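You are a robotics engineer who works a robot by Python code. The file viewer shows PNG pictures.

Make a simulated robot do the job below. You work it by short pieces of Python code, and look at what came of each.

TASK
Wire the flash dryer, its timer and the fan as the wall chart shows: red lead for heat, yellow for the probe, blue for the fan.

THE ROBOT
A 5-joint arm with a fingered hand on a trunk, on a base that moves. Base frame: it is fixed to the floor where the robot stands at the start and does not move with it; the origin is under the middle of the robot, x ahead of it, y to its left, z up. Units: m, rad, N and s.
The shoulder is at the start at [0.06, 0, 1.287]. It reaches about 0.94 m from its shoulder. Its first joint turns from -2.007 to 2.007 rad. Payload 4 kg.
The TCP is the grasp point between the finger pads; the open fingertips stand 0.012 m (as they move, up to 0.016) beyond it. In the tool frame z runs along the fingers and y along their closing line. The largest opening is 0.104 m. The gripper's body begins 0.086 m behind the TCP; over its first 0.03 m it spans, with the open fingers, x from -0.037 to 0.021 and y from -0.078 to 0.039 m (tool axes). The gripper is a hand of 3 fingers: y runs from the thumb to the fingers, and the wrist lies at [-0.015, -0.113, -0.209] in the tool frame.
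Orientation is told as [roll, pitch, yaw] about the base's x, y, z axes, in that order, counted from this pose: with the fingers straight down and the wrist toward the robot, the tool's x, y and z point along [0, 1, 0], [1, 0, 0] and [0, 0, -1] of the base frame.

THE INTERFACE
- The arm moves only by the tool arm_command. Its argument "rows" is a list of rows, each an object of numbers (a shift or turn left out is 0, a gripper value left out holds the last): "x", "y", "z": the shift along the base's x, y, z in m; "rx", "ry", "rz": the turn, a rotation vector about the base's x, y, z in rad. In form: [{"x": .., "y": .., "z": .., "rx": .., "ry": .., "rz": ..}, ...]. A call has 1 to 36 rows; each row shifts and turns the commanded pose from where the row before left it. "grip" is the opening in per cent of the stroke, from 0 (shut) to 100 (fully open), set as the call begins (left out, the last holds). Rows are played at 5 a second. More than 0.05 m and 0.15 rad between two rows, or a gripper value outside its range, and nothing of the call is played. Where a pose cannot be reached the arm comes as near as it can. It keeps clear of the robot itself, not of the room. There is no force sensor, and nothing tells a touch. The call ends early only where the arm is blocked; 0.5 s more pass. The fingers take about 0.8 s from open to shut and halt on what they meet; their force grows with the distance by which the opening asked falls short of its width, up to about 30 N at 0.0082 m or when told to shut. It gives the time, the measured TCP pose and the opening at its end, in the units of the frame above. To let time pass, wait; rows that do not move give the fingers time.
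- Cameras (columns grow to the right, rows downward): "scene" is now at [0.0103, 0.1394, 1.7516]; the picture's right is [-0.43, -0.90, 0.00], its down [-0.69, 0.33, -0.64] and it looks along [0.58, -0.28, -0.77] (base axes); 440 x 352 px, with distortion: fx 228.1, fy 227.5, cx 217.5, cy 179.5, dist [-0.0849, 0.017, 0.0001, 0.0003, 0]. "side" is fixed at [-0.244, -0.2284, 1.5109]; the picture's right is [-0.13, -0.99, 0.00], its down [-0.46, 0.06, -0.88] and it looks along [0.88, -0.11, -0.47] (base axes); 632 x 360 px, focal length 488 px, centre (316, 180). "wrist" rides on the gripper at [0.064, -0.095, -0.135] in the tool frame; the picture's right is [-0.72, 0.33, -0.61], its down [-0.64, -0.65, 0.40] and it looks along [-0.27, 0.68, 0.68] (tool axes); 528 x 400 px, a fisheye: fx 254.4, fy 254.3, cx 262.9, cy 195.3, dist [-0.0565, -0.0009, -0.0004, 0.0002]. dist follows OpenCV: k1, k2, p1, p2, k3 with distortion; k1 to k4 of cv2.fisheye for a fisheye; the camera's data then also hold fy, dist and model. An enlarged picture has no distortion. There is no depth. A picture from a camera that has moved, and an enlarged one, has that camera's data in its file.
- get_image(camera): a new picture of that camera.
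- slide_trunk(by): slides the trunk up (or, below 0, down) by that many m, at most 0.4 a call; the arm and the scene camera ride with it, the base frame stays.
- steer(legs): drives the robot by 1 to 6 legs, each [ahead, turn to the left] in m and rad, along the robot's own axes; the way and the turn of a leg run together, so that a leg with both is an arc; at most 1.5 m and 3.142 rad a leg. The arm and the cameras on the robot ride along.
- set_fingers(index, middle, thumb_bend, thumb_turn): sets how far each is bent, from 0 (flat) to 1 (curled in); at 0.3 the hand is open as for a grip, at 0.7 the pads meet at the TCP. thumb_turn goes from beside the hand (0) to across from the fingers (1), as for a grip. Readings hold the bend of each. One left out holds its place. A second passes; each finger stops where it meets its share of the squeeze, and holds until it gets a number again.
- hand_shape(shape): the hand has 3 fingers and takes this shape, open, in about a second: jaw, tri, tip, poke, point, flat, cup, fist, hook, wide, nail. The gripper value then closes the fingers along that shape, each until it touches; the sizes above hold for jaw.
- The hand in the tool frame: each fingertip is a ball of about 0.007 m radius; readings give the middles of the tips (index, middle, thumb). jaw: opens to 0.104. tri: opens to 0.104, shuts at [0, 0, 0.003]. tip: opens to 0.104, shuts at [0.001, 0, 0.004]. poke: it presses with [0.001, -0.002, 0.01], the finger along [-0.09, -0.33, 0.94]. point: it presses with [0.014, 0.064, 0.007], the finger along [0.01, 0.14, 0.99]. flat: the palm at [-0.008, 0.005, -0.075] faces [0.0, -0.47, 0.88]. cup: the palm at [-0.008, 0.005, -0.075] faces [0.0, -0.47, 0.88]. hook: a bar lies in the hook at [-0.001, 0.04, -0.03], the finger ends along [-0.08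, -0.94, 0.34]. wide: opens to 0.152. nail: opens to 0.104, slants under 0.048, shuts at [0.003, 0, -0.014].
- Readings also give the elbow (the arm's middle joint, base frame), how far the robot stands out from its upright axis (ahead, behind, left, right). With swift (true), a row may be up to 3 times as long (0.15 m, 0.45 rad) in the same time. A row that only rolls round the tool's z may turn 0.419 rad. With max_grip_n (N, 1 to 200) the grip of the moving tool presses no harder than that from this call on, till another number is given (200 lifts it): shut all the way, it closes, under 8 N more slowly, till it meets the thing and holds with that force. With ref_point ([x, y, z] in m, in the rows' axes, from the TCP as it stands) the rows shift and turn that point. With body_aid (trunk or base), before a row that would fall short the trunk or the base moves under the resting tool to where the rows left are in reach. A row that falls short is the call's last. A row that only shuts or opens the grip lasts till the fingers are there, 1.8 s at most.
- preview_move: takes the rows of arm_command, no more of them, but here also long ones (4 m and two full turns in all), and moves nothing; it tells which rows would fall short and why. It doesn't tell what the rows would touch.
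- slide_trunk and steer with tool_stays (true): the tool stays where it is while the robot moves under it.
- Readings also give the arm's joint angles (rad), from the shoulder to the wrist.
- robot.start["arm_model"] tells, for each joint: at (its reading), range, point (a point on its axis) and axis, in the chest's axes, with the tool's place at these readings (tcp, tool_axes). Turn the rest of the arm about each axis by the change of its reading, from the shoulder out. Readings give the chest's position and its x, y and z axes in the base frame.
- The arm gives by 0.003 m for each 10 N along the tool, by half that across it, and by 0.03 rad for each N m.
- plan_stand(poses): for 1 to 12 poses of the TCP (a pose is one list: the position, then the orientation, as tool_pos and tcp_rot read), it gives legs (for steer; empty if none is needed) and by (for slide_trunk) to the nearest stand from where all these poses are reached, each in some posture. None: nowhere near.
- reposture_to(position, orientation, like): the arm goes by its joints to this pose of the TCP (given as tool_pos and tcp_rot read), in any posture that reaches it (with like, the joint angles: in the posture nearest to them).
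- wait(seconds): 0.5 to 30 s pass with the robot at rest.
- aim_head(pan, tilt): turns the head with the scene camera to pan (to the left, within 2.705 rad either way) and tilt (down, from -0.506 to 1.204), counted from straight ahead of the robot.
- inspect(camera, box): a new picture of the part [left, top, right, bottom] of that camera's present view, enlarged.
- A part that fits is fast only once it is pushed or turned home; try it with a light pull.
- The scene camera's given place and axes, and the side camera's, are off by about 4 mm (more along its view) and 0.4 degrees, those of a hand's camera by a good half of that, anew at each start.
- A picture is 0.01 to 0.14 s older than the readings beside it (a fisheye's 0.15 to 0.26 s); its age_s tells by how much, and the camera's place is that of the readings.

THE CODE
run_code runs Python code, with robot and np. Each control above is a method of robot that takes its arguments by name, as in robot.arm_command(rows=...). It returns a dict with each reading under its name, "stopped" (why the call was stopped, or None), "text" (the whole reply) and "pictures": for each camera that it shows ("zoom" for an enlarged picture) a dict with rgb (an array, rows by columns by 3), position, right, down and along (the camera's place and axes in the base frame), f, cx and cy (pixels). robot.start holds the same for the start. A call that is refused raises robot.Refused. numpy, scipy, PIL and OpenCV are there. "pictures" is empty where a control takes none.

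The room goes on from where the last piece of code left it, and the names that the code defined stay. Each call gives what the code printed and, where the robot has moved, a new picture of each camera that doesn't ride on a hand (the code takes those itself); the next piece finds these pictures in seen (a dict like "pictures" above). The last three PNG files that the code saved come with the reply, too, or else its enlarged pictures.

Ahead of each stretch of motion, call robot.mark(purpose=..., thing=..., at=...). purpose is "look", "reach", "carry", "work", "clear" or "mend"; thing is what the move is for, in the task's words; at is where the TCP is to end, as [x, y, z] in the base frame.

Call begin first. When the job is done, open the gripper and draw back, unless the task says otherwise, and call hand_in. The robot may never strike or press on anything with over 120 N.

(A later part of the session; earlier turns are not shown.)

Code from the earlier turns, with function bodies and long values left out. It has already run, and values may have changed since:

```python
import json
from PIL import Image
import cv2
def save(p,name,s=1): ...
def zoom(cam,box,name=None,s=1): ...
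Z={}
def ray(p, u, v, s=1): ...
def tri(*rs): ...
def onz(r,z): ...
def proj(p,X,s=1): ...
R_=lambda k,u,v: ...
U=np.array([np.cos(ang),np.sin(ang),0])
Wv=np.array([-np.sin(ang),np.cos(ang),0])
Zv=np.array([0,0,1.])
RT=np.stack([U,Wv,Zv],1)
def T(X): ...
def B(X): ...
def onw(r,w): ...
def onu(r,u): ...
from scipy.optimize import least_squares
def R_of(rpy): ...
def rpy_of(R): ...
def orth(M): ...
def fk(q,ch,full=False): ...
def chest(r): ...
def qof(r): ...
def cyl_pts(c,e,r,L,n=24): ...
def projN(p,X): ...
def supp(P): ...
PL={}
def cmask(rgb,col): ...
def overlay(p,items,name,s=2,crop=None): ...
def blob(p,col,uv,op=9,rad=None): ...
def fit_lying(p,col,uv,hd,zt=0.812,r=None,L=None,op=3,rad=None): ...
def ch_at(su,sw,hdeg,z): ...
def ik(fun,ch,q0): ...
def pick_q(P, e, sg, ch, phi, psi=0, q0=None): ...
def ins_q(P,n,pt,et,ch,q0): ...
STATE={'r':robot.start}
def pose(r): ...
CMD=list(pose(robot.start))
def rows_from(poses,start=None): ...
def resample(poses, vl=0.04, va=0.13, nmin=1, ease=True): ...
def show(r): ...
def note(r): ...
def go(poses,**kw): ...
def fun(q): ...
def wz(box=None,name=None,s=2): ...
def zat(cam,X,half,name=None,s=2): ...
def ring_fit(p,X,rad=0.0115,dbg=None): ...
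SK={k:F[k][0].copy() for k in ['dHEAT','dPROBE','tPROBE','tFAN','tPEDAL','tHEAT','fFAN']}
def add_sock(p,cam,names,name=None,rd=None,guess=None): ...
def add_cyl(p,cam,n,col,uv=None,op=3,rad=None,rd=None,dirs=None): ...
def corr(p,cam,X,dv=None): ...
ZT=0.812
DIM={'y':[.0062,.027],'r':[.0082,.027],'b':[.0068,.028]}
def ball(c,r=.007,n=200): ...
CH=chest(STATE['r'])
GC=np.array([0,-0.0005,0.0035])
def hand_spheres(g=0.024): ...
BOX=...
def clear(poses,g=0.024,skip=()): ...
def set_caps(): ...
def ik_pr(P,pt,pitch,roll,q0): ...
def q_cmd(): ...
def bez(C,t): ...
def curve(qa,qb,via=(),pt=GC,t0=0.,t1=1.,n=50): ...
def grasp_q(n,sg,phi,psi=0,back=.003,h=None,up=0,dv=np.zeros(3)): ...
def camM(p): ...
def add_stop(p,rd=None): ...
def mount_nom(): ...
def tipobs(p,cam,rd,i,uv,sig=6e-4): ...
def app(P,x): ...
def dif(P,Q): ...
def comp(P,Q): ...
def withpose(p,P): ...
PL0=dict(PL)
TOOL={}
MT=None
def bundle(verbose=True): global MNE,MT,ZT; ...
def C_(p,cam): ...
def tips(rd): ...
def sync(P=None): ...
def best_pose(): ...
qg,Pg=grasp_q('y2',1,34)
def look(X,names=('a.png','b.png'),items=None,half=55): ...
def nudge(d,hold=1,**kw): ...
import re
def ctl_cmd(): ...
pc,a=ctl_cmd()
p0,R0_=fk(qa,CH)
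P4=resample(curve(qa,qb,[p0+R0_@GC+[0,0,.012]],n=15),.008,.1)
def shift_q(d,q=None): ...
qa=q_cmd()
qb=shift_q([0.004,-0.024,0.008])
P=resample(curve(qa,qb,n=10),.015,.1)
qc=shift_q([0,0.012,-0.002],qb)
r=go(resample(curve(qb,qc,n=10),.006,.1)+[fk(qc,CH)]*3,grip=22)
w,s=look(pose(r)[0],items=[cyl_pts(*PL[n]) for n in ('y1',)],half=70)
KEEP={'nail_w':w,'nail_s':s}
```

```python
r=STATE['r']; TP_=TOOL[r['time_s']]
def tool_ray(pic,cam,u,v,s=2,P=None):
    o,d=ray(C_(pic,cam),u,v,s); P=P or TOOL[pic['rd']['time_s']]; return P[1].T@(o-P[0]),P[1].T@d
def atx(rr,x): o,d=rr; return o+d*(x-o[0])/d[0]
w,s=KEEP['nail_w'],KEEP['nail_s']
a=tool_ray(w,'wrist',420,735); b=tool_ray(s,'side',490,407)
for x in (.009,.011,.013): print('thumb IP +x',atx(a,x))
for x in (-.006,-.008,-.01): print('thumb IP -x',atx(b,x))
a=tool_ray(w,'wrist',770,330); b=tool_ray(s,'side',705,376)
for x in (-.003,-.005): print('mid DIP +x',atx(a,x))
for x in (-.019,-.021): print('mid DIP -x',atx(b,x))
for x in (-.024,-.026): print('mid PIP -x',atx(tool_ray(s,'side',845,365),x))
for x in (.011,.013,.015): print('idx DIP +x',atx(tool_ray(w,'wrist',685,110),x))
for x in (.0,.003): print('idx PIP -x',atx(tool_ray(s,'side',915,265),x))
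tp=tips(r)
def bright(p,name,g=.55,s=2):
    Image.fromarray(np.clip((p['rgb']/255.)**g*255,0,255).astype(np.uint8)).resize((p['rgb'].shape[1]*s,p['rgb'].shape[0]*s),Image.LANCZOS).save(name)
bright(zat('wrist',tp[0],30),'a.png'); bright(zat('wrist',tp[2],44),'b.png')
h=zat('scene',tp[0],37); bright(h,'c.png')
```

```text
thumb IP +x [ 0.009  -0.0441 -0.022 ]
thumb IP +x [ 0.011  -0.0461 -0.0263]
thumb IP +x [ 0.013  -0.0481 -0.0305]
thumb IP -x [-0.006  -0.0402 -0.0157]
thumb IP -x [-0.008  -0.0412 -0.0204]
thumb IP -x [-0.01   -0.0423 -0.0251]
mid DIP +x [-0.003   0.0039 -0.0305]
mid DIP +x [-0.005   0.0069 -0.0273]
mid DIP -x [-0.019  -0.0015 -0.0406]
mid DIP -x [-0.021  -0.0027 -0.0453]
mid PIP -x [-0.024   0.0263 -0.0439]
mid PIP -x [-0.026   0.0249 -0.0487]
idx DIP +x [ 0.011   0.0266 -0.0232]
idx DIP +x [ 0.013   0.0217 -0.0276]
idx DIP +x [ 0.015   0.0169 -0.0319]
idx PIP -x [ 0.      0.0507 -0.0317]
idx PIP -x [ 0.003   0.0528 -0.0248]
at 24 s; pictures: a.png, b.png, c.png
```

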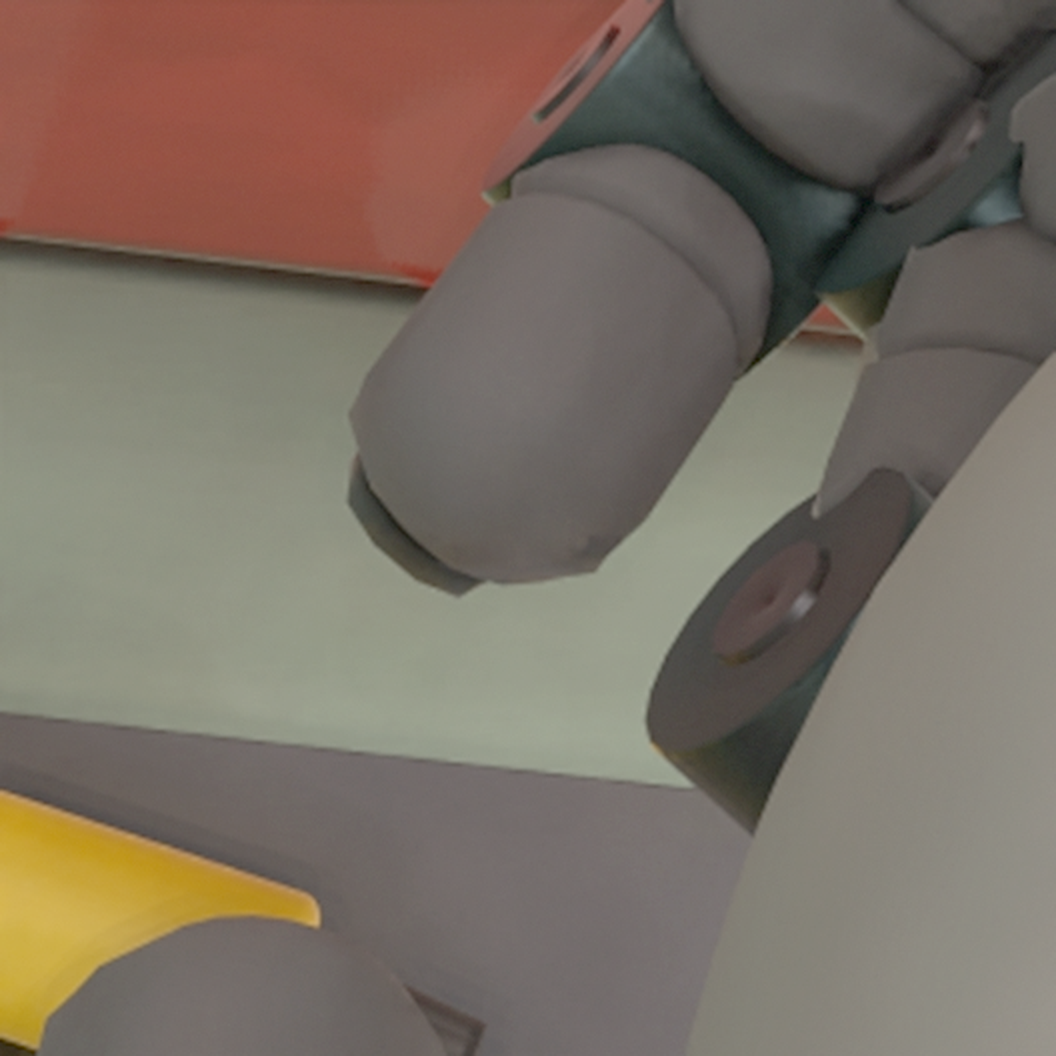

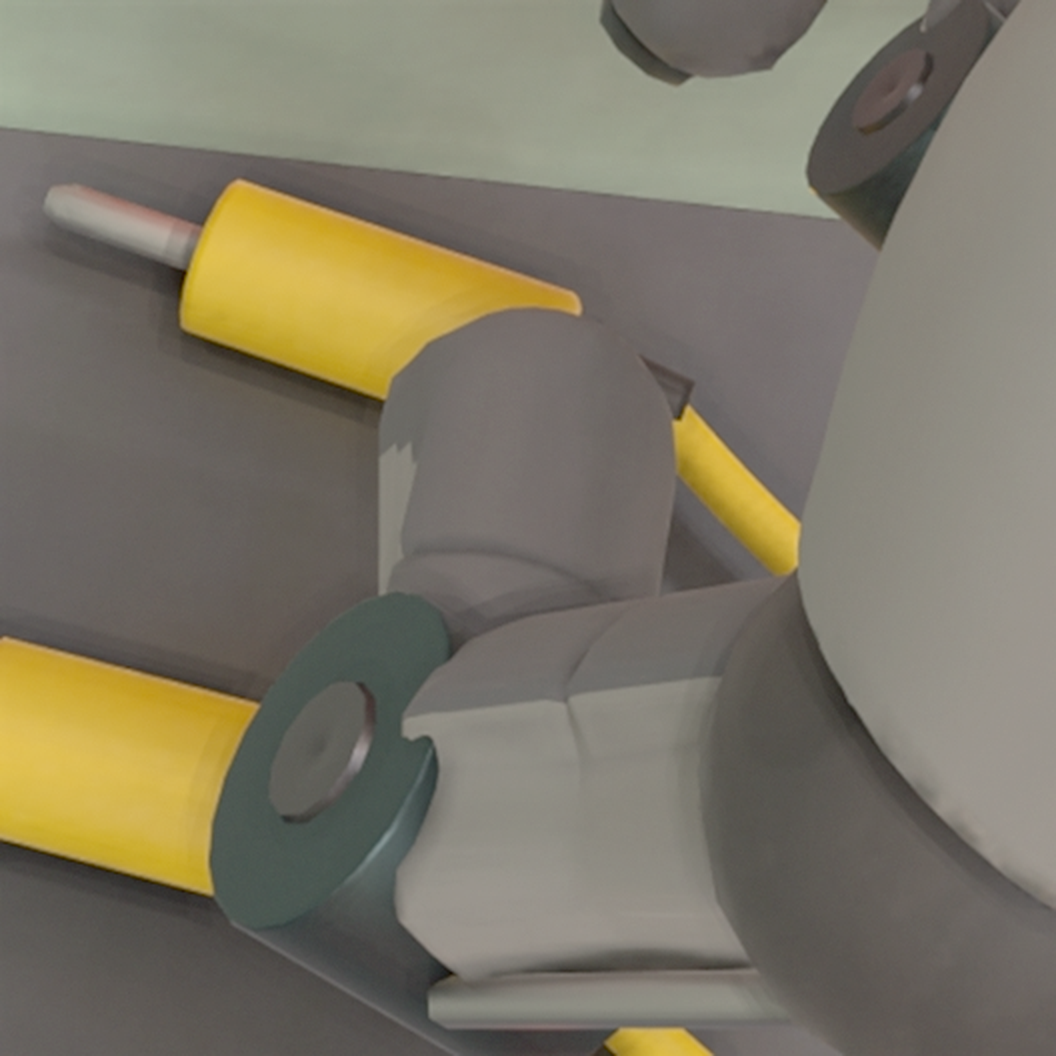

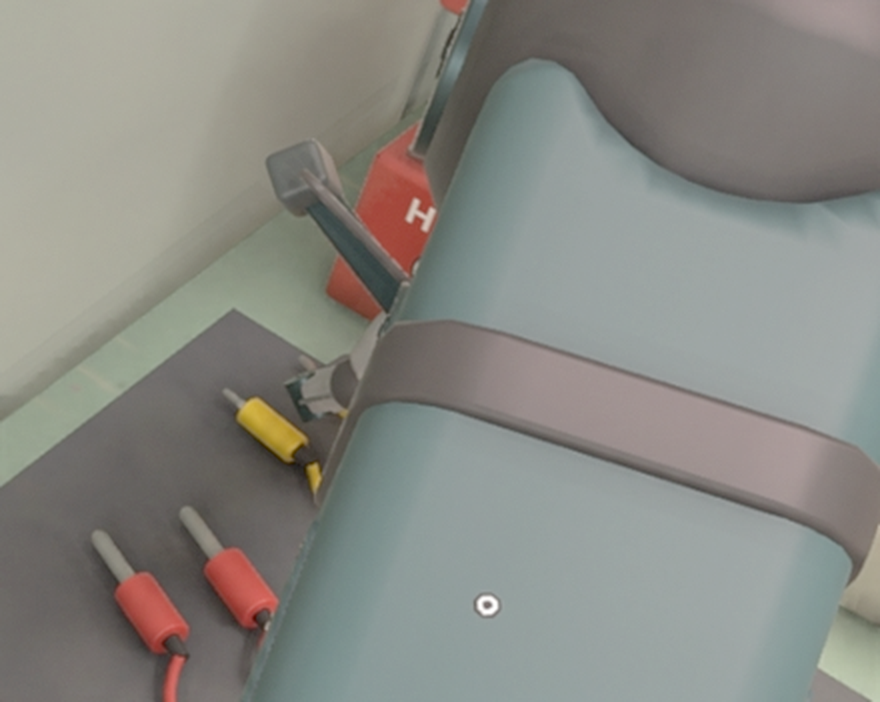

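```python
c,e,r_,L,res=fit_lying(C_(KEEP['nail_s'],'side'),'y',(345,227),.4,zt=ZT,r=DIM['y'][0],L=DIM['y'][1]); PL['y2']=(c,e,r_,L); et=RT.T@e; print('y2',T(c),np.degrees(np.arctan2(-et[0],et[1])),res)
set_caps()
GC_T=GC.copy(); GC_N=np.array([0.0022,-0.001,-0.015])
_hs_tip=hand_spheres
def _hs_nail(g=.022):
    h=g/2-.011; S=[((.0026,.0165+h,-.0154),.007),((.002,-.0195-h,-.0155),.008),((.004,.030+h,-.022),.008),((.006,.040+h,-.0275),.0078),((.008,.051+h,-.033),.009),((.011,.04,-.06),.010),((.013,.028,-.085),.013),
     ((-.017,.027,-.043),.0095),((-.018,.03,-.06),.010),((-.018,.028,-.085),.013),((-.012,.002,-.036),.0085),((-.0095,-.004,-.047),.007),
     ((.0015,-.031-h,-.019),.0085),((.001,-.043-h,-.023),.0095),((.002,-.046,-.05),.012),((.003,-.048,-.075),.018),((-.008,-.01,-.10),.028),((-.008,-.045,-.105),.03),((-.015,-.06,-.14),.042),((-.015,-.085,-.172),.045),((-.015,-.113,-.209),.055),
     ((.067,-.103,-.143),.019),((.04,-.09,-.15),.01)]
    return np.array([s[0] for s in S]),np.array([s[1] for s in S])
hand_spheres=_hs_nail; GC[:]=GC_N
BOX['mat']=([-.1,-.02,.5],[2,1,ZT])
for ph in (18,22,26):
    qg,Pg=grasp_q('y1',1,ph,back=.001,h=.008,dv=-Wv*.001); clear([fk(qg,CH)],g=.022,skip=['y1'])
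    f=np.radians(ph); et=np.array([np.cos(f),0,np.sin(f)]); q2,err=ins_q(SK['tPROBE'],Wv,GC+et*.015,et,CH,qg+[0,0,0,0,.9]); print(' insert',q2.round(2)); clear([fk(q2,CH)],g=.014)
```

```text
y2 [0.0663 0.2952 0.8287] 76.25596972162465 0.8258832046892897
y1 q [ 0.88  1.02  1.46 -0.05  0.49] err 0.0 theta 10.1
clearance mm (row, part): {'mat': (np.float64(3.1), 0, 12), 'y2': (np.float64(-0.7), 0, 2), 'r2': (np.float64(25.7), 0, 13)}
 insert [1.19 1.08 1.13 0.68 1.86]
clearance mm (row, part): {'timer': (np.float64(5.6), 0, 4), 'mat': (np.float64(12.5), 0, 4)}
y1 q [ 0.88  1.02  1.49 -0.11  0.59] err 0.0 theta 5.9
clearance mm (row, part): {'mat': (np.float64(2.9), 0, 12), 'y2': (np.float64(-1.2), 0, 2), 'r2': (np.float64(27.1), 0, 13)}
 insert [1.19 1.05 1.2  0.58 1.91]
clearance mm (row, part): {'timer': (np.float64(6.9), 0, 4), 'mat': (np.float64(11.5), 0, 4)}
y1 q [ 0.88  1.02  1.52 -0.17  0.68] err 0.0 theta 2.0
clearance mm (row, part): {'mat': (np.float64(2.8), 0, 12), 'y2': (np.float64(-1.5), 0, 2), 'r2': (np.float64(27.4), 0, 14)}
 insert [1.19 1.03 1.27 0.48 1.96]
clearance mm (row, part): {'timer': (np.float64(6.9), 0, 1), 'mat': (np.float64(10.4), 0, 4)}
at 24 s; pictures: none, as the robot has not moved
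```

```python
def pnp(obs,cyls,prior=None,sig=(1e-3,2e-3)):
    """hand pose from wrist pictures of known sockets and lying plugs"""
    P0=prior or best_pose()
    def f(x):
        cam=comp(app(P0,x),MT); out=[x/np.array([sig[0]]*3+[sig[1]]*3)]
        for p,X,uv in obs:
            q=withpose(p,cam); out.append((proj(q,X)-uv)/(q['f']*2e-4/np.linalg.norm(X-cam[0])))
        for p,cy,s in cyls:
            q=withpose(p,cam); out.append((supp(projN(q,cyl_pts(*cy)))-s)[::4]/(q['f']*5e-4/np.linalg.norm(cy[0]-cam[0])))
        return np.concatenate(out)
    o=least_squares(f,np.zeros(6),x_scale=1e-3,loss='soft_l1',f_scale=2); return app(P0,o.x)
def sock_obs(k,name=None):
    p=zat('wrist',SK[k],44); add_stop(p); t=p['rd']['time_s']
    if t not in TOOL: TOOL[t]=best_pose()
    q=C_(p,'wrist'); uv,rr,res,Xc=ring_fit(q,SK[k]); print(k,'r',round(rr*1e3,2),'res',round(res,3),'shift',(RT.T@(Xc-SK[k])*1e3).round(1))
    if name: tt=np.linspace(0,2*np.pi,30); overlay(q,[Xc,Xc+rr*(np.outer(np.cos(tt),U)+np.outer(np.sin(tt),Zv))],name)
    return p,SK[k],uv
robot.mark(purpose='reach',thing='yellow lead, plug for the timer PROBE socket',at=[float(x) for x in PL['y1'][0]])
qg,Pg=grasp_q('y1',1,22,back=.001,h=.008,dv=-Wv*.001); qh,Ph=grasp_q('y1',1,22,back=.001,h=.008,dv=-Wv*.001,up=.006)
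qa=q_cmd(); P=resample(curve(qa,qh,[Ph+[0,0,.036],Ph+[0,0,.025]],t1=.8,n=30),.014,.08); clear(P,g=.022); print(len(P))
r=go(P+[P[-1]]*3)
o1=sock_obs('dHEAT','c.png'); TOOL[r['time_s']]=pnp([o1],[])
print('off',RT.T@(TOOL[r['time_s']][0]-CMD[0])*1e3)
w,s=look(Pg,items=[cyl_pts(*PL[n]) for n in ('y1','y2')]); print([T(t) for t in tips(r)],T(PL['y1'][0]))
```

```text
y1 q [ 0.88  1.02  1.49 -0.11  0.59] err 0.0 theta 5.9
y1 q [ 0.88  1.01  1.49 -0.1   0.59] err 0.0 theta 5.9
clearance mm (row, part): {'dryer': (np.float64(17.9), 0, 4), 'mat': (np.float64(8.9), 6, 12), 'y1': (np.float64(5.5), 6, 0), 'y2': (np.float64(3.6), 6, 2), 'r2': (np.float64(28.4), 6, 13)}
7
{'stopped': None, 'time_s': 26.1, 'gripper_width': 0.0229, 'bend': [0.72, 0.93, 0.5, 1.0], 'joint angles': [0.878, 1.007, 0.0, 1.497, 0.0, -0.103, 0.593]}
tips [[0.003, 0.0178, -0.014], [-0.0095, -0.0043, -0.0472], [0.0019, -0.0188, -0.0156]]
tcp(u,w,z) [0.0555 0.2581 0.8233] off cmd mm [0.6557 0.4138 1.286 ] mrad [ 4.2546  4.814  -3.4761]
dHEAT r 11.02 res 0.018 shift [0.1 0.  0.8]
off [ 0.6162 -0.0371  0.4477]
[array([0.059 , 0.2752, 0.8366]), array([0.0819, 0.2518, 0.8625]), array([0.0586, 0.2386, 0.8376])] [0.0574 0.2576 0.8287]
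at 26 s; pictures: scene, side, c.png, a.png, b.png
```

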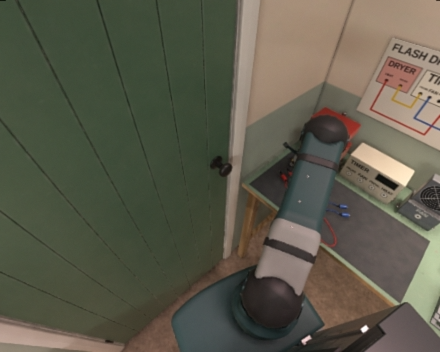

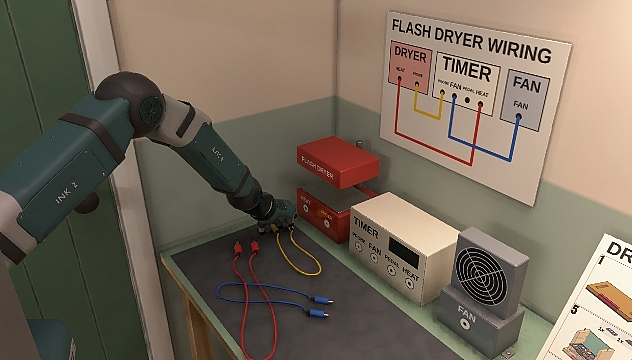

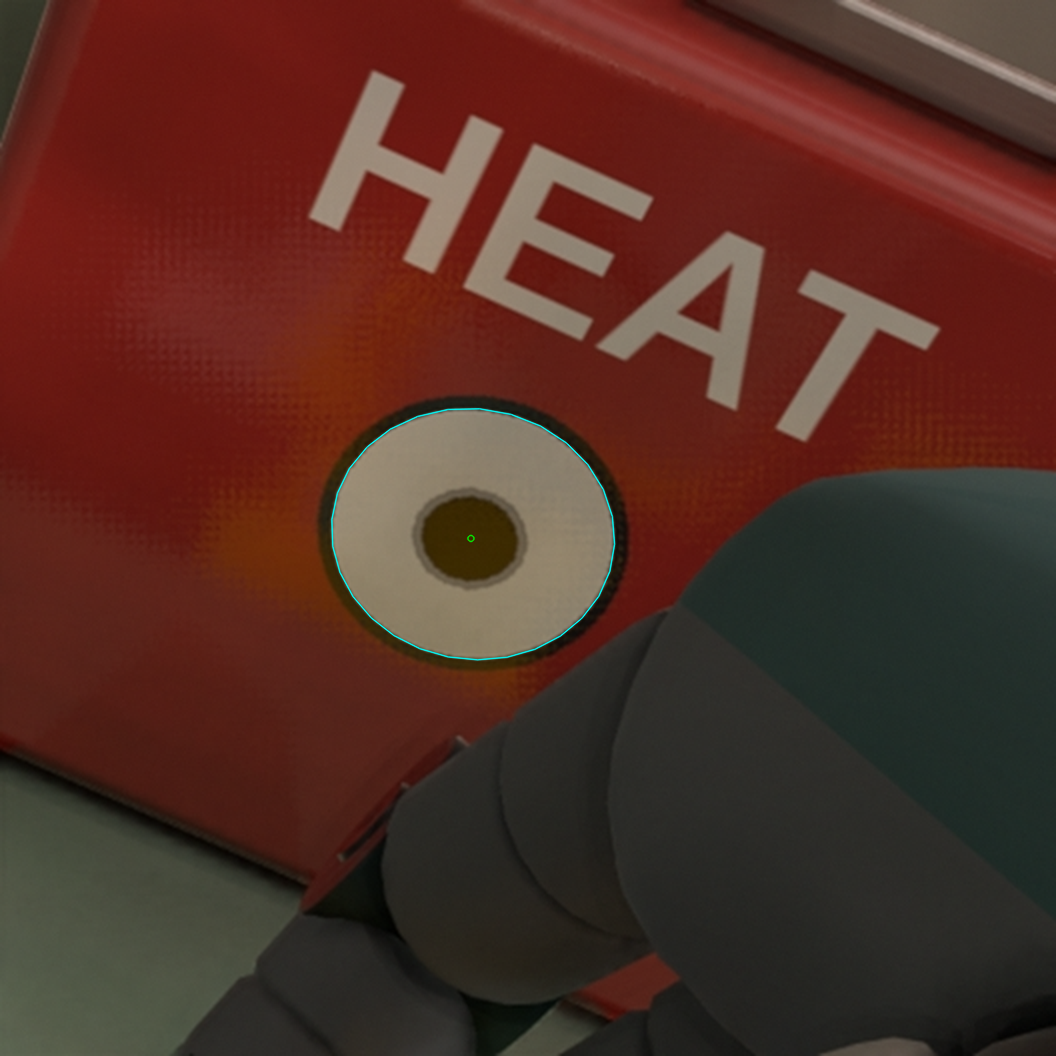

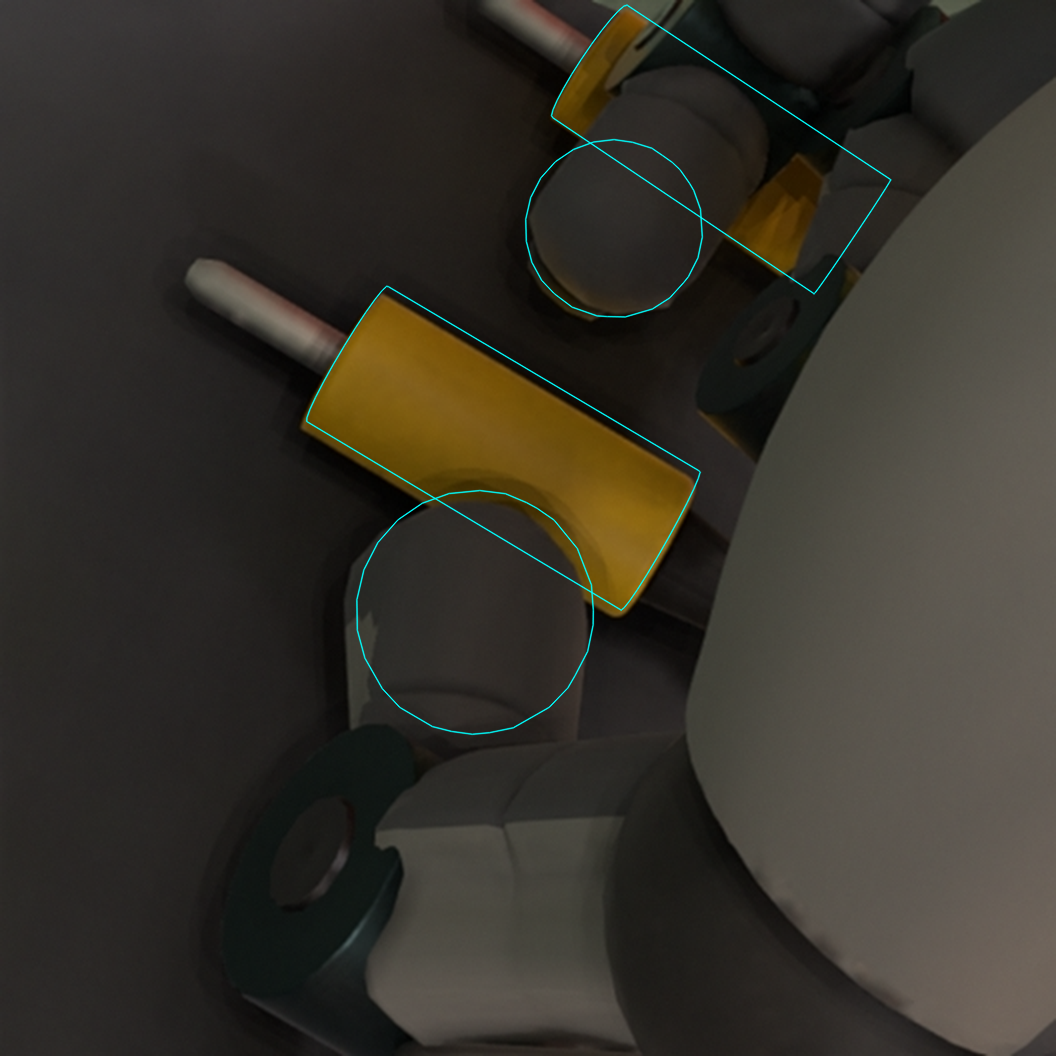

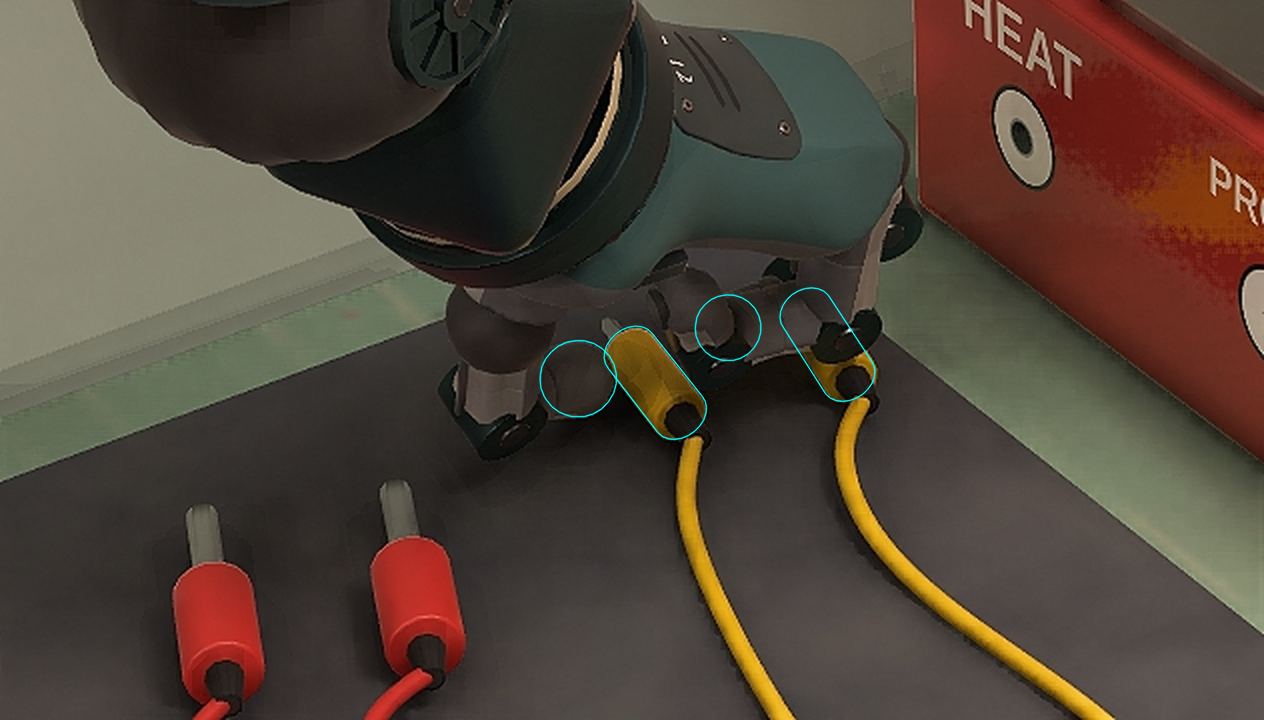

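```python
qa=q_cmd(); qb=shift_q([0,-0.0022,-0.007],qa); P=resample(curve(qa,qb,n=8),.004,.1)
r=go(P+[P[-1]]*1)
r=go([tuple(CMD)]*3,grip=0,max_grip_n=5)
o1=sock_obs('dHEAT'); TOOL[r['time_s']]=pnp([o1],[])
print('off',RT.T@(TOOL[r['time_s']][0]-CMD[0])*1e3)
w,s=look(Pg,items=[cyl_pts(*PL[n]) for n in ('y1','y2')]); print([T(t) for t in tips(r)],T(PL['y1'][0])); KEEP['y1c']=(w,s)
bright(s,'c.png')
```

```text
{'stopped': None, 'time_s': 27.2, 'gripper_width': 0.0229, 'bend': [0.72, 0.93, 0.5, 1.0], 'joint angles': [0.88, 1.011, 0.0, 1.503, 0.0, -0.124, 0.588]}
tips [[0.0009, 0.0186, -0.0142], [-0.0095, -0.0043, -0.0472], [0.0019, -0.0188, -0.0156]]
tcp(u,w,z) [0.0566 0.2574 0.8205] off cmd mm [1.7549 1.9146 5.486 ] mrad [15.2802  5.276  -1.7181]
{'stopped': None, 'time_s': 29.1, 'gripper_width': 0.0054, 'bend': [0.75, 0.98, 0.5, 1.0], 'joint angles': [0.878, 1.018, 0.0, 1.497, 0.0, -0.11, 0.599]}
tips [[0.004, 0.0094, -0.0127], [-0.0087, -0.0043, -0.0556], [0.0015, -0.013, -0.0147]]
tcp(u,w,z) [0.0551 0.256  0.8167] off cmd mm [0.2387 0.5726 1.686 ] mrad [-1.7877  4.1257 -6.7674]
dHEAT r 11.0 res 0.019 shift [ 0.4 -0.   0.7]
off [0.6277 0.5956 0.5654]
[array([0.0571, 0.2654, 0.8288]), array([0.0843, 0.2503, 0.8638]), array([0.0589, 0.2429, 0.8298])] [0.0574 0.2576 0.8287]
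at 29 s; pictures: scene, side, a.png, b.png, c.png
```

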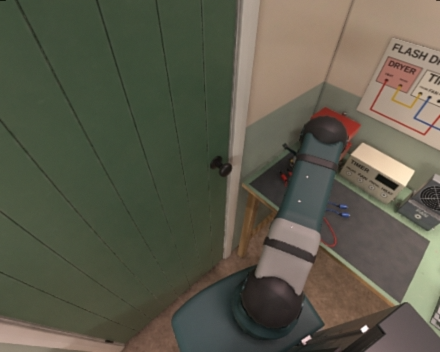

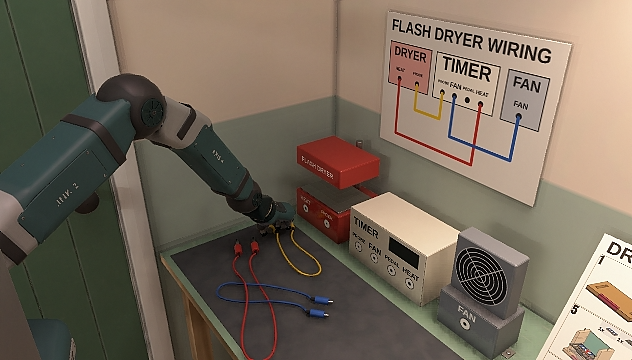

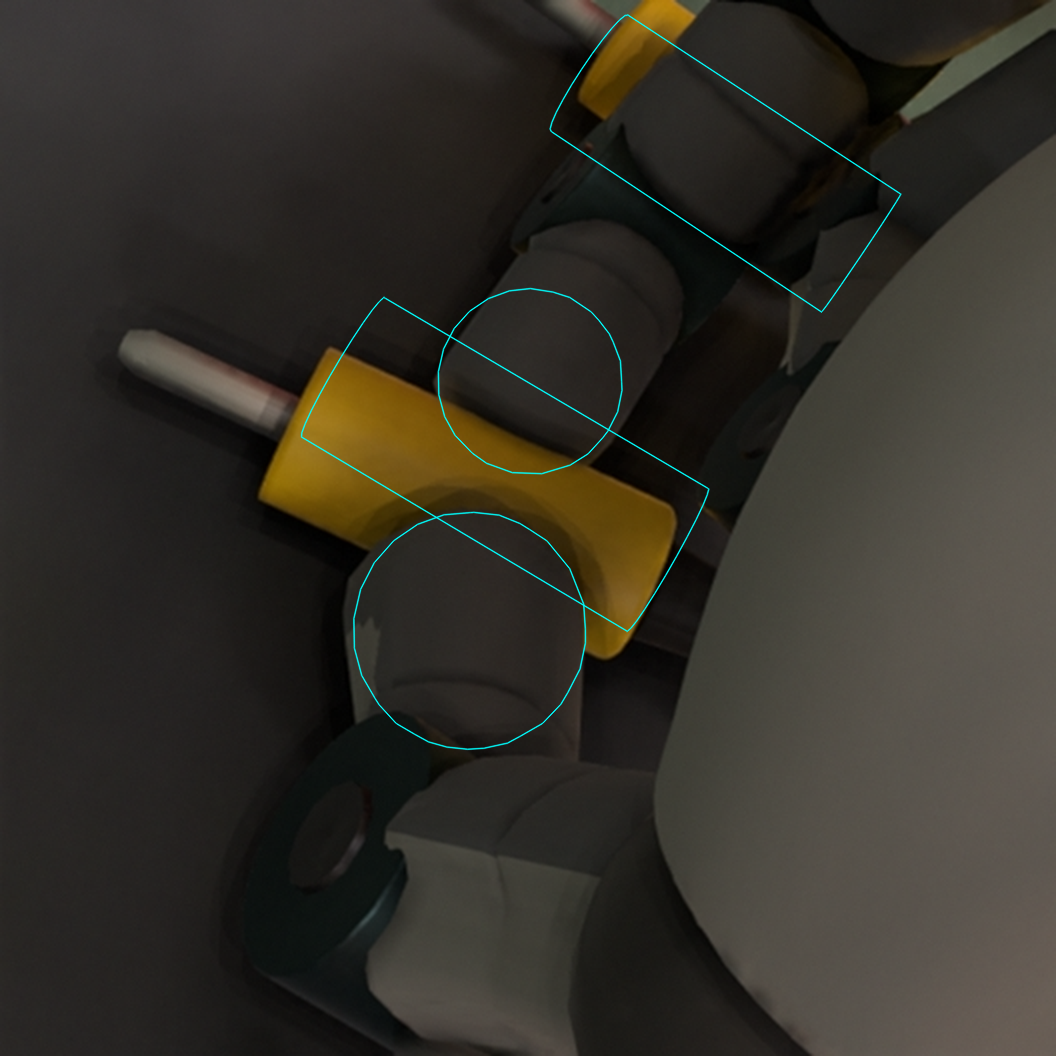

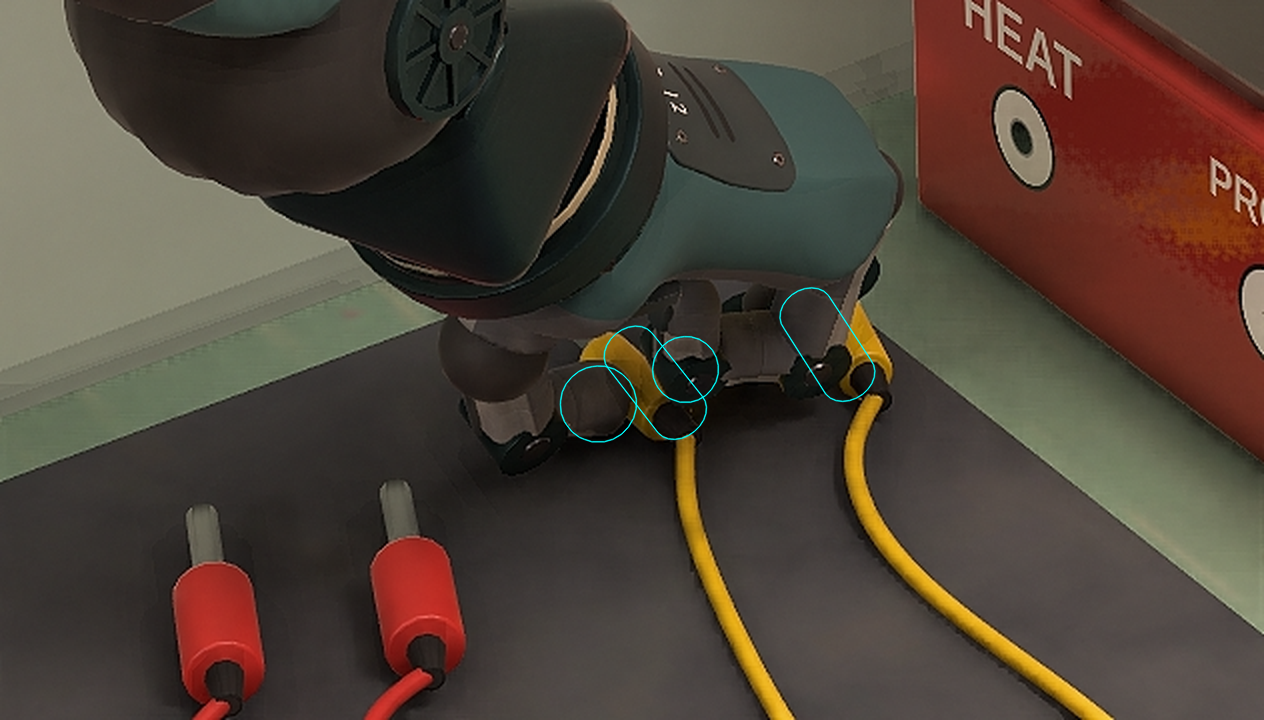

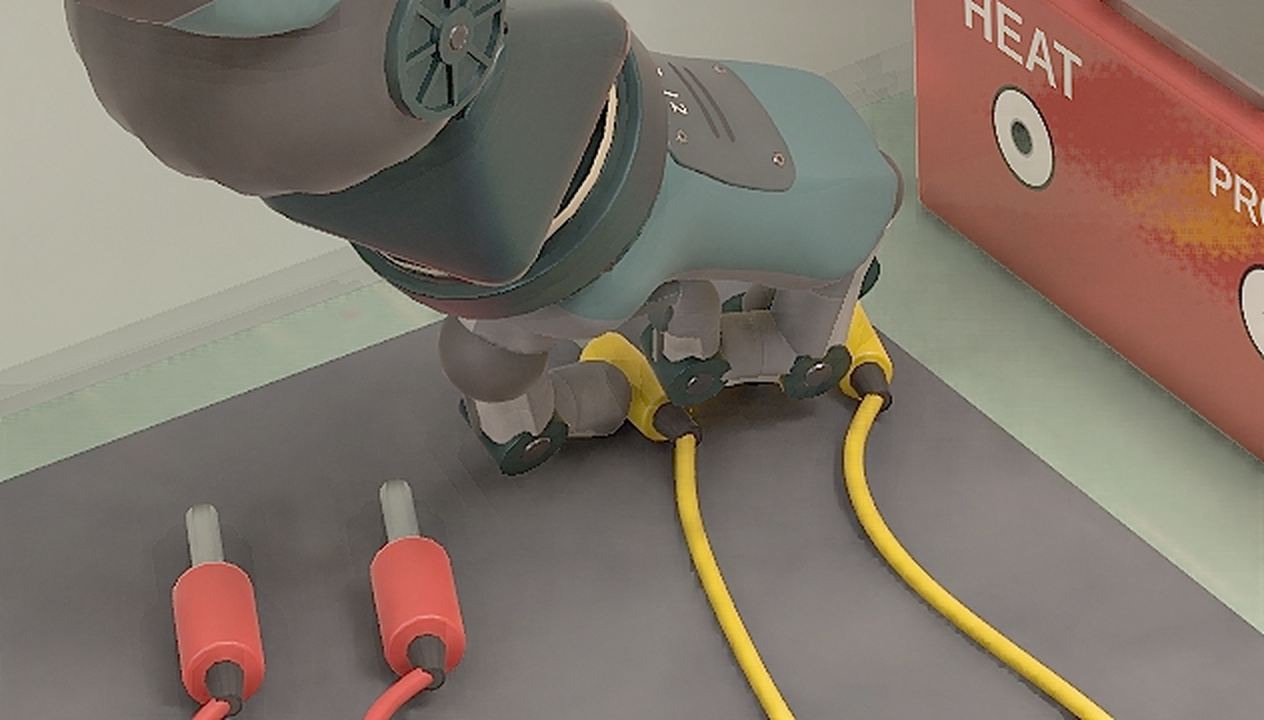

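```python
robot.mark(purpose='carry',thing='yellow lead, to the timer PROBE socket',at=[float(x) for x in SK['tPROBE']-Wv*.018])
qa=q_cmd(); qb=shift_q([0,-0.002,0.024],qa); P=resample(curve(qa,qb,n=8),.008,.1)
r=go(P+[P[-1]]*1)
X=pose(r)[0]+pose(r)[1]@GC
w,s=look(X,items=[]); KEEP['y1l']=(w,s); bright(s,'b.png'); bright(w,'a.png')
```

```text
{'stopped': None, 'time_s': 30.5, 'gripper_width': 0.0053, 'bend': [0.75, 0.99, 0.5, 1.0], 'joint angles': [0.878, 0.963, 0.0, 1.525, 0.0, -0.086, 0.597]}
tips [[0.004, 0.0094, -0.0127], [-0.0096, -0.0046, -0.0569], [0.0015, -0.013, -0.0147]]
tcp(u,w,z) [0.0563 0.2548 0.838 ] off cmd mm [ 1.4126  1.3787 -1.014 ] mrad [-1.7903  4.1242 -7.9458]
at 31 s; pictures: scene, side, b.png, a.png
```

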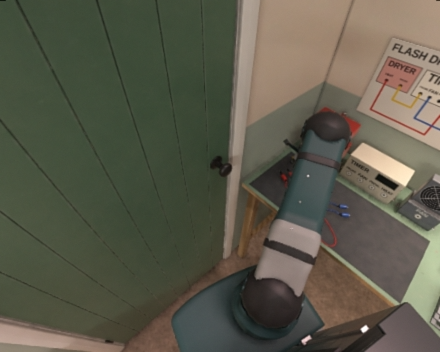

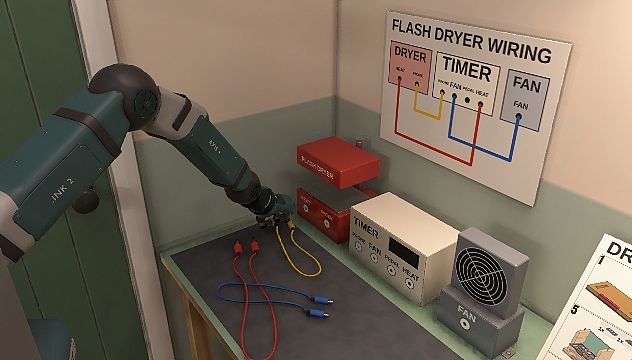

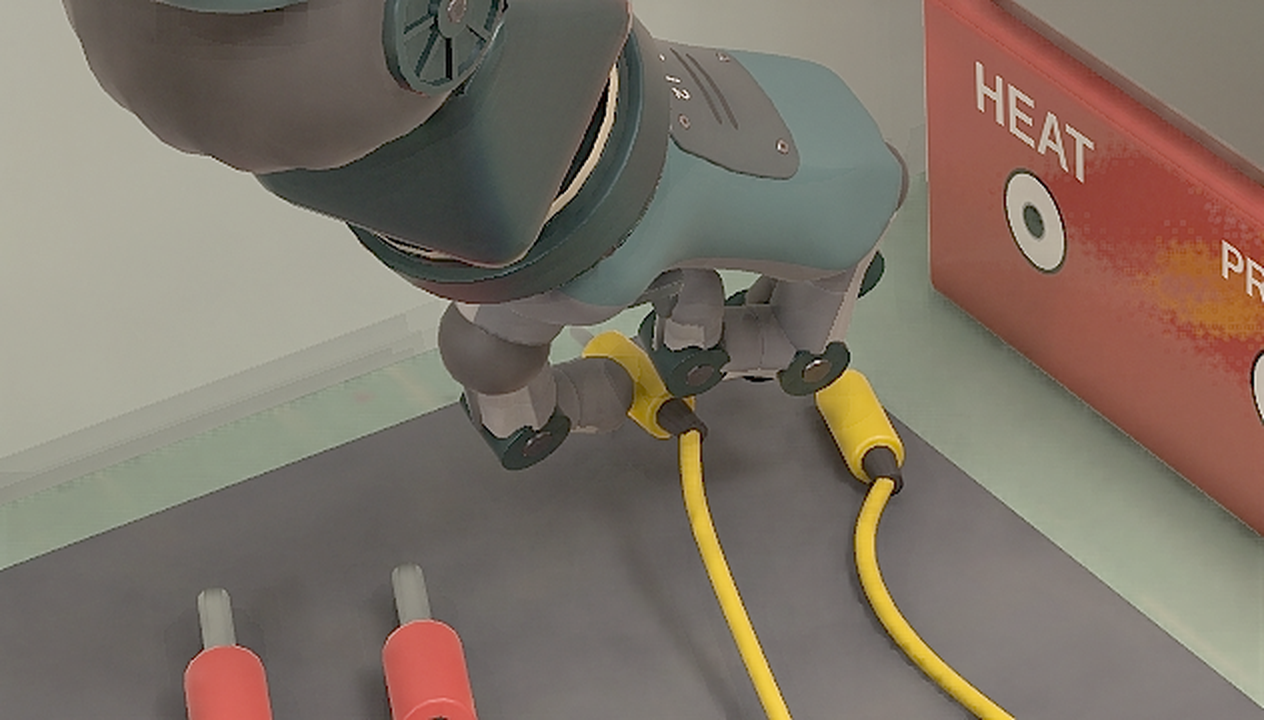

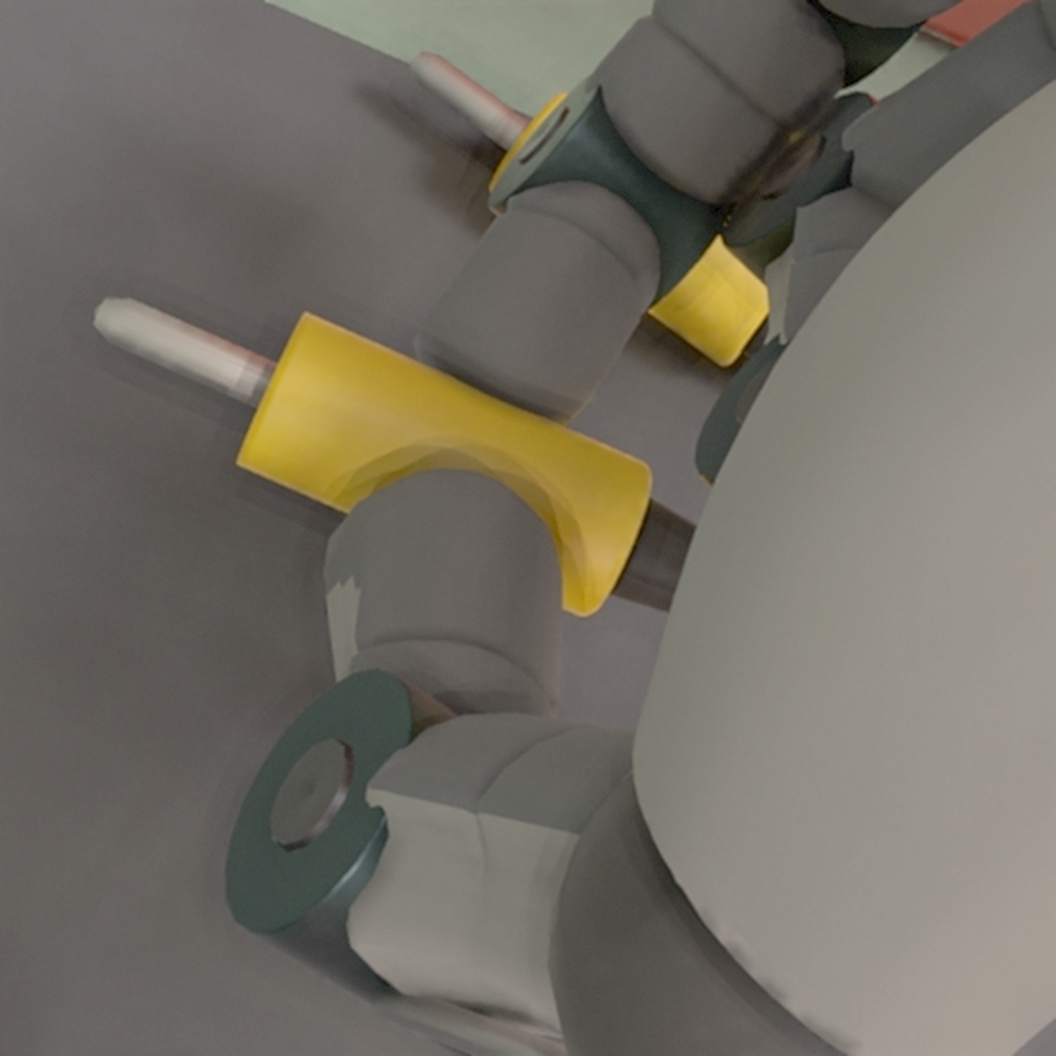

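```python
def along_axis(pic,cam,uv,c,e,s=2):
    o,d=ray(C_(pic,cam),*uv,s); A=np.stack([e,-d],1); t=np.linalg.lstsq(A,o-c,rcond=None)[0]; return t[0],np.linalg.norm(c+e*t[0]-o-d*t[1])
print('yellow tip',along_axis(Z['wN'],'wrist',(107,791),*PL0['y1'][:2]),along_axis(Z['wN'],'wrist',(264,431),*PL0['y2'][:2]),'boot',along_axis(Z['wN'],'wrist',(666,936),*PL0['y1'][:2]))
print('red tip',along_axis(Z['wL'],'wrist',(441,450),*PL0['r1'][:2]),along_axis(Z['wL'],'wrist',(581,262),*PL0['r2'][:2]))
print('blue tip',along_axis(Z['s2'],'side',(757,327),*PL0['b1'][:2]),along_axis(Z['s2'],'side',(708,486),*PL0['b2'][:2]))
TIPD={'y':.0262}
def tool_cam(pic,cam,P=None):
    """the picture's camera in the tool frame"""
    if cam=='wrist': return withpose(pic,MT)
    q=C_(pic,cam); P=P or TOOL[pic['rd']['time_s']]; return withpose(pic,(P[1].T@(q['position']-P[0]),P[1].T@camM(q)))
def mask_pts(q,col,c,e,r_,L,grow=.002,op=3,cut=True):
    m=cmask(q['rgb'],col).astype(np.uint8); roi=np.zeros_like(m)
    cv2.fillConvexPoly(roi,cv2.convexHull(np.round(projN(q,cyl_pts(c,e,r_+grow,L+2*grow))).astype(np.int32)),1)
    m=cv2.morphologyEx(m&roi,cv2.MORPH_OPEN,np.ones((op,op),np.uint8)); ys,xs=np.nonzero(m); return np.stack([xs+.5,ys+.5],1)
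def fit_held(views,col,c0,e0,pts=(),prior=(.003,.2),iters=3,verbose=True):
    """views: cameras in the tool frame; pts: (camera, distance along the plug, pixel)"""
    r_,L=DIM[col]; c,e=np.array(c0,float),np.array(e0,float)/np.linalg.norm(e0); cp,ep=c.copy(),e.copy()
    for it in range(iters):
        S=[supp(mask_pts(q,col,c,e,r_,L,grow=[.004,.002,.001][min(it,2)]))+.4 for q in views]
        a=np.cross(ep,[0,1,0]); a/=np.linalg.norm(a); b=np.cross(ep,a)
        def un(x): v=ep+a*x[3]+b*x[4]; return cp+x[:3],v/np.linalg.norm(v)
        def f(x):
            c,e=un(x); out=[x[:3]/prior[0],x[3:]/prior[1]]
            for q,s in zip(views,S):
                k=q['f']*3e-4/np.linalg.norm(c-q['position']); d=(supp(projN(q,cyl_pts(c,e,r_,L)))-s)[::2]/np.hypot(k,.8); out.append(np.where(d>0,np.sign(d)*np.sqrt(np.log1p(d*d)),d))
            for q,t,uv in pts: out.append((proj(q,c+e*t)-np.array(uv))/np.hypot(q['f']*1e-4/np.linalg.norm(c-q['position']),.5))
            return np.concatenate(out)
        o=least_squares(f,np.zeros(5),x_scale=[1e-3]*3+[.03]*2); c,e=un(o.x)
    if verbose: print('centre',c,'dir',e,'phi',np.degrees(np.arctan2(e[2],abs(e[0]))).round(1),'theta',np.degrees(np.arcsin(e[1])).round(1),'tip',c+e*TIPD[col],'rms',np.sqrt(np.mean(o.fun**2)).round(2))
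    return c,e
PINR={'y':.00175,'r':.003,'b':.00275}
def plug_items(c,e,col):
    r_,L=DIM[col]; lp=TIPD[col]-L/2; return [cyl_pts(c,e,r_,L),cyl_pts(c+e*(L/2+lp/2),e,PINR[col],lp),c+e*TIPD[col]]
w,s=KEEP['y1l']; qw,qs=tool_cam(w,'wrist'),tool_cam(s,'side'); f_=np.radians(22)
c1,e1=fit_held([qw],'y',[.003,-.002,-.013],[np.cos(f_),0,np.sin(f_)])
c1,e1=fit_held([qw,qs],'y',c1,e1,pts=[(qw,TIPD['y'],(96/2,311/2))])
overlay(qw,plug_items(c1,e1,'y'),'a.png'); _=overlay(qs,plug_items(c1,e1,'y'),'b.png',6,(240,140,400,240))
w0,s0=KEEP['y1c']; fit_held([tool_cam(w0,'wrist'),tool_cam(s0,'side')],'y',c1,e1,pts=[(tool_cam(w0,'wrist'),TIPD['y'],(120/2,343/2))])
```

```text
yellow tip (np.float64(0.027477229388715073), np.float64(8.630636225078523e-06)) (np.float64(0.027510292605914262), np.float64(8.454203604561019e-05)) boot (np.float64(-0.023940539763655948), np.float64(0.0005150258760551179))
red tip (np.float64(0.043679696870884896), np.float64(0.001318846560004344)) (np.float64(0.043676551461606886), np.float64(0.0012993355767101612))
blue tip (np.float64(0.022566029981712758), np.float64(2.0908247361563714e-05)) (np.float64(0.02283504184243271), np.float64(0.00015699660458341375))
centre [ 0.0044 -0.003  -0.0119] dir [ 0.9473 -0.1019  0.3038] phi 17.8 theta -5.8 tip [ 0.0292 -0.0056 -0.004 ] rms 0.25
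centre [ 0.0034 -0.0007 -0.0083] dir [ 0.9631 -0.139   0.2305] phi 13.5 theta -8.0 tip [ 0.0286 -0.0043 -0.0022] rms 2.73
centre [ 0.0034 -0.0006 -0.0086] dir [ 0.9683 -0.1281  0.2144] phi 12.5 theta -7.4 tip [ 0.0288 -0.004  -0.003 ] rms 2.81
at 31 s; pictures: a.png, b.png
```

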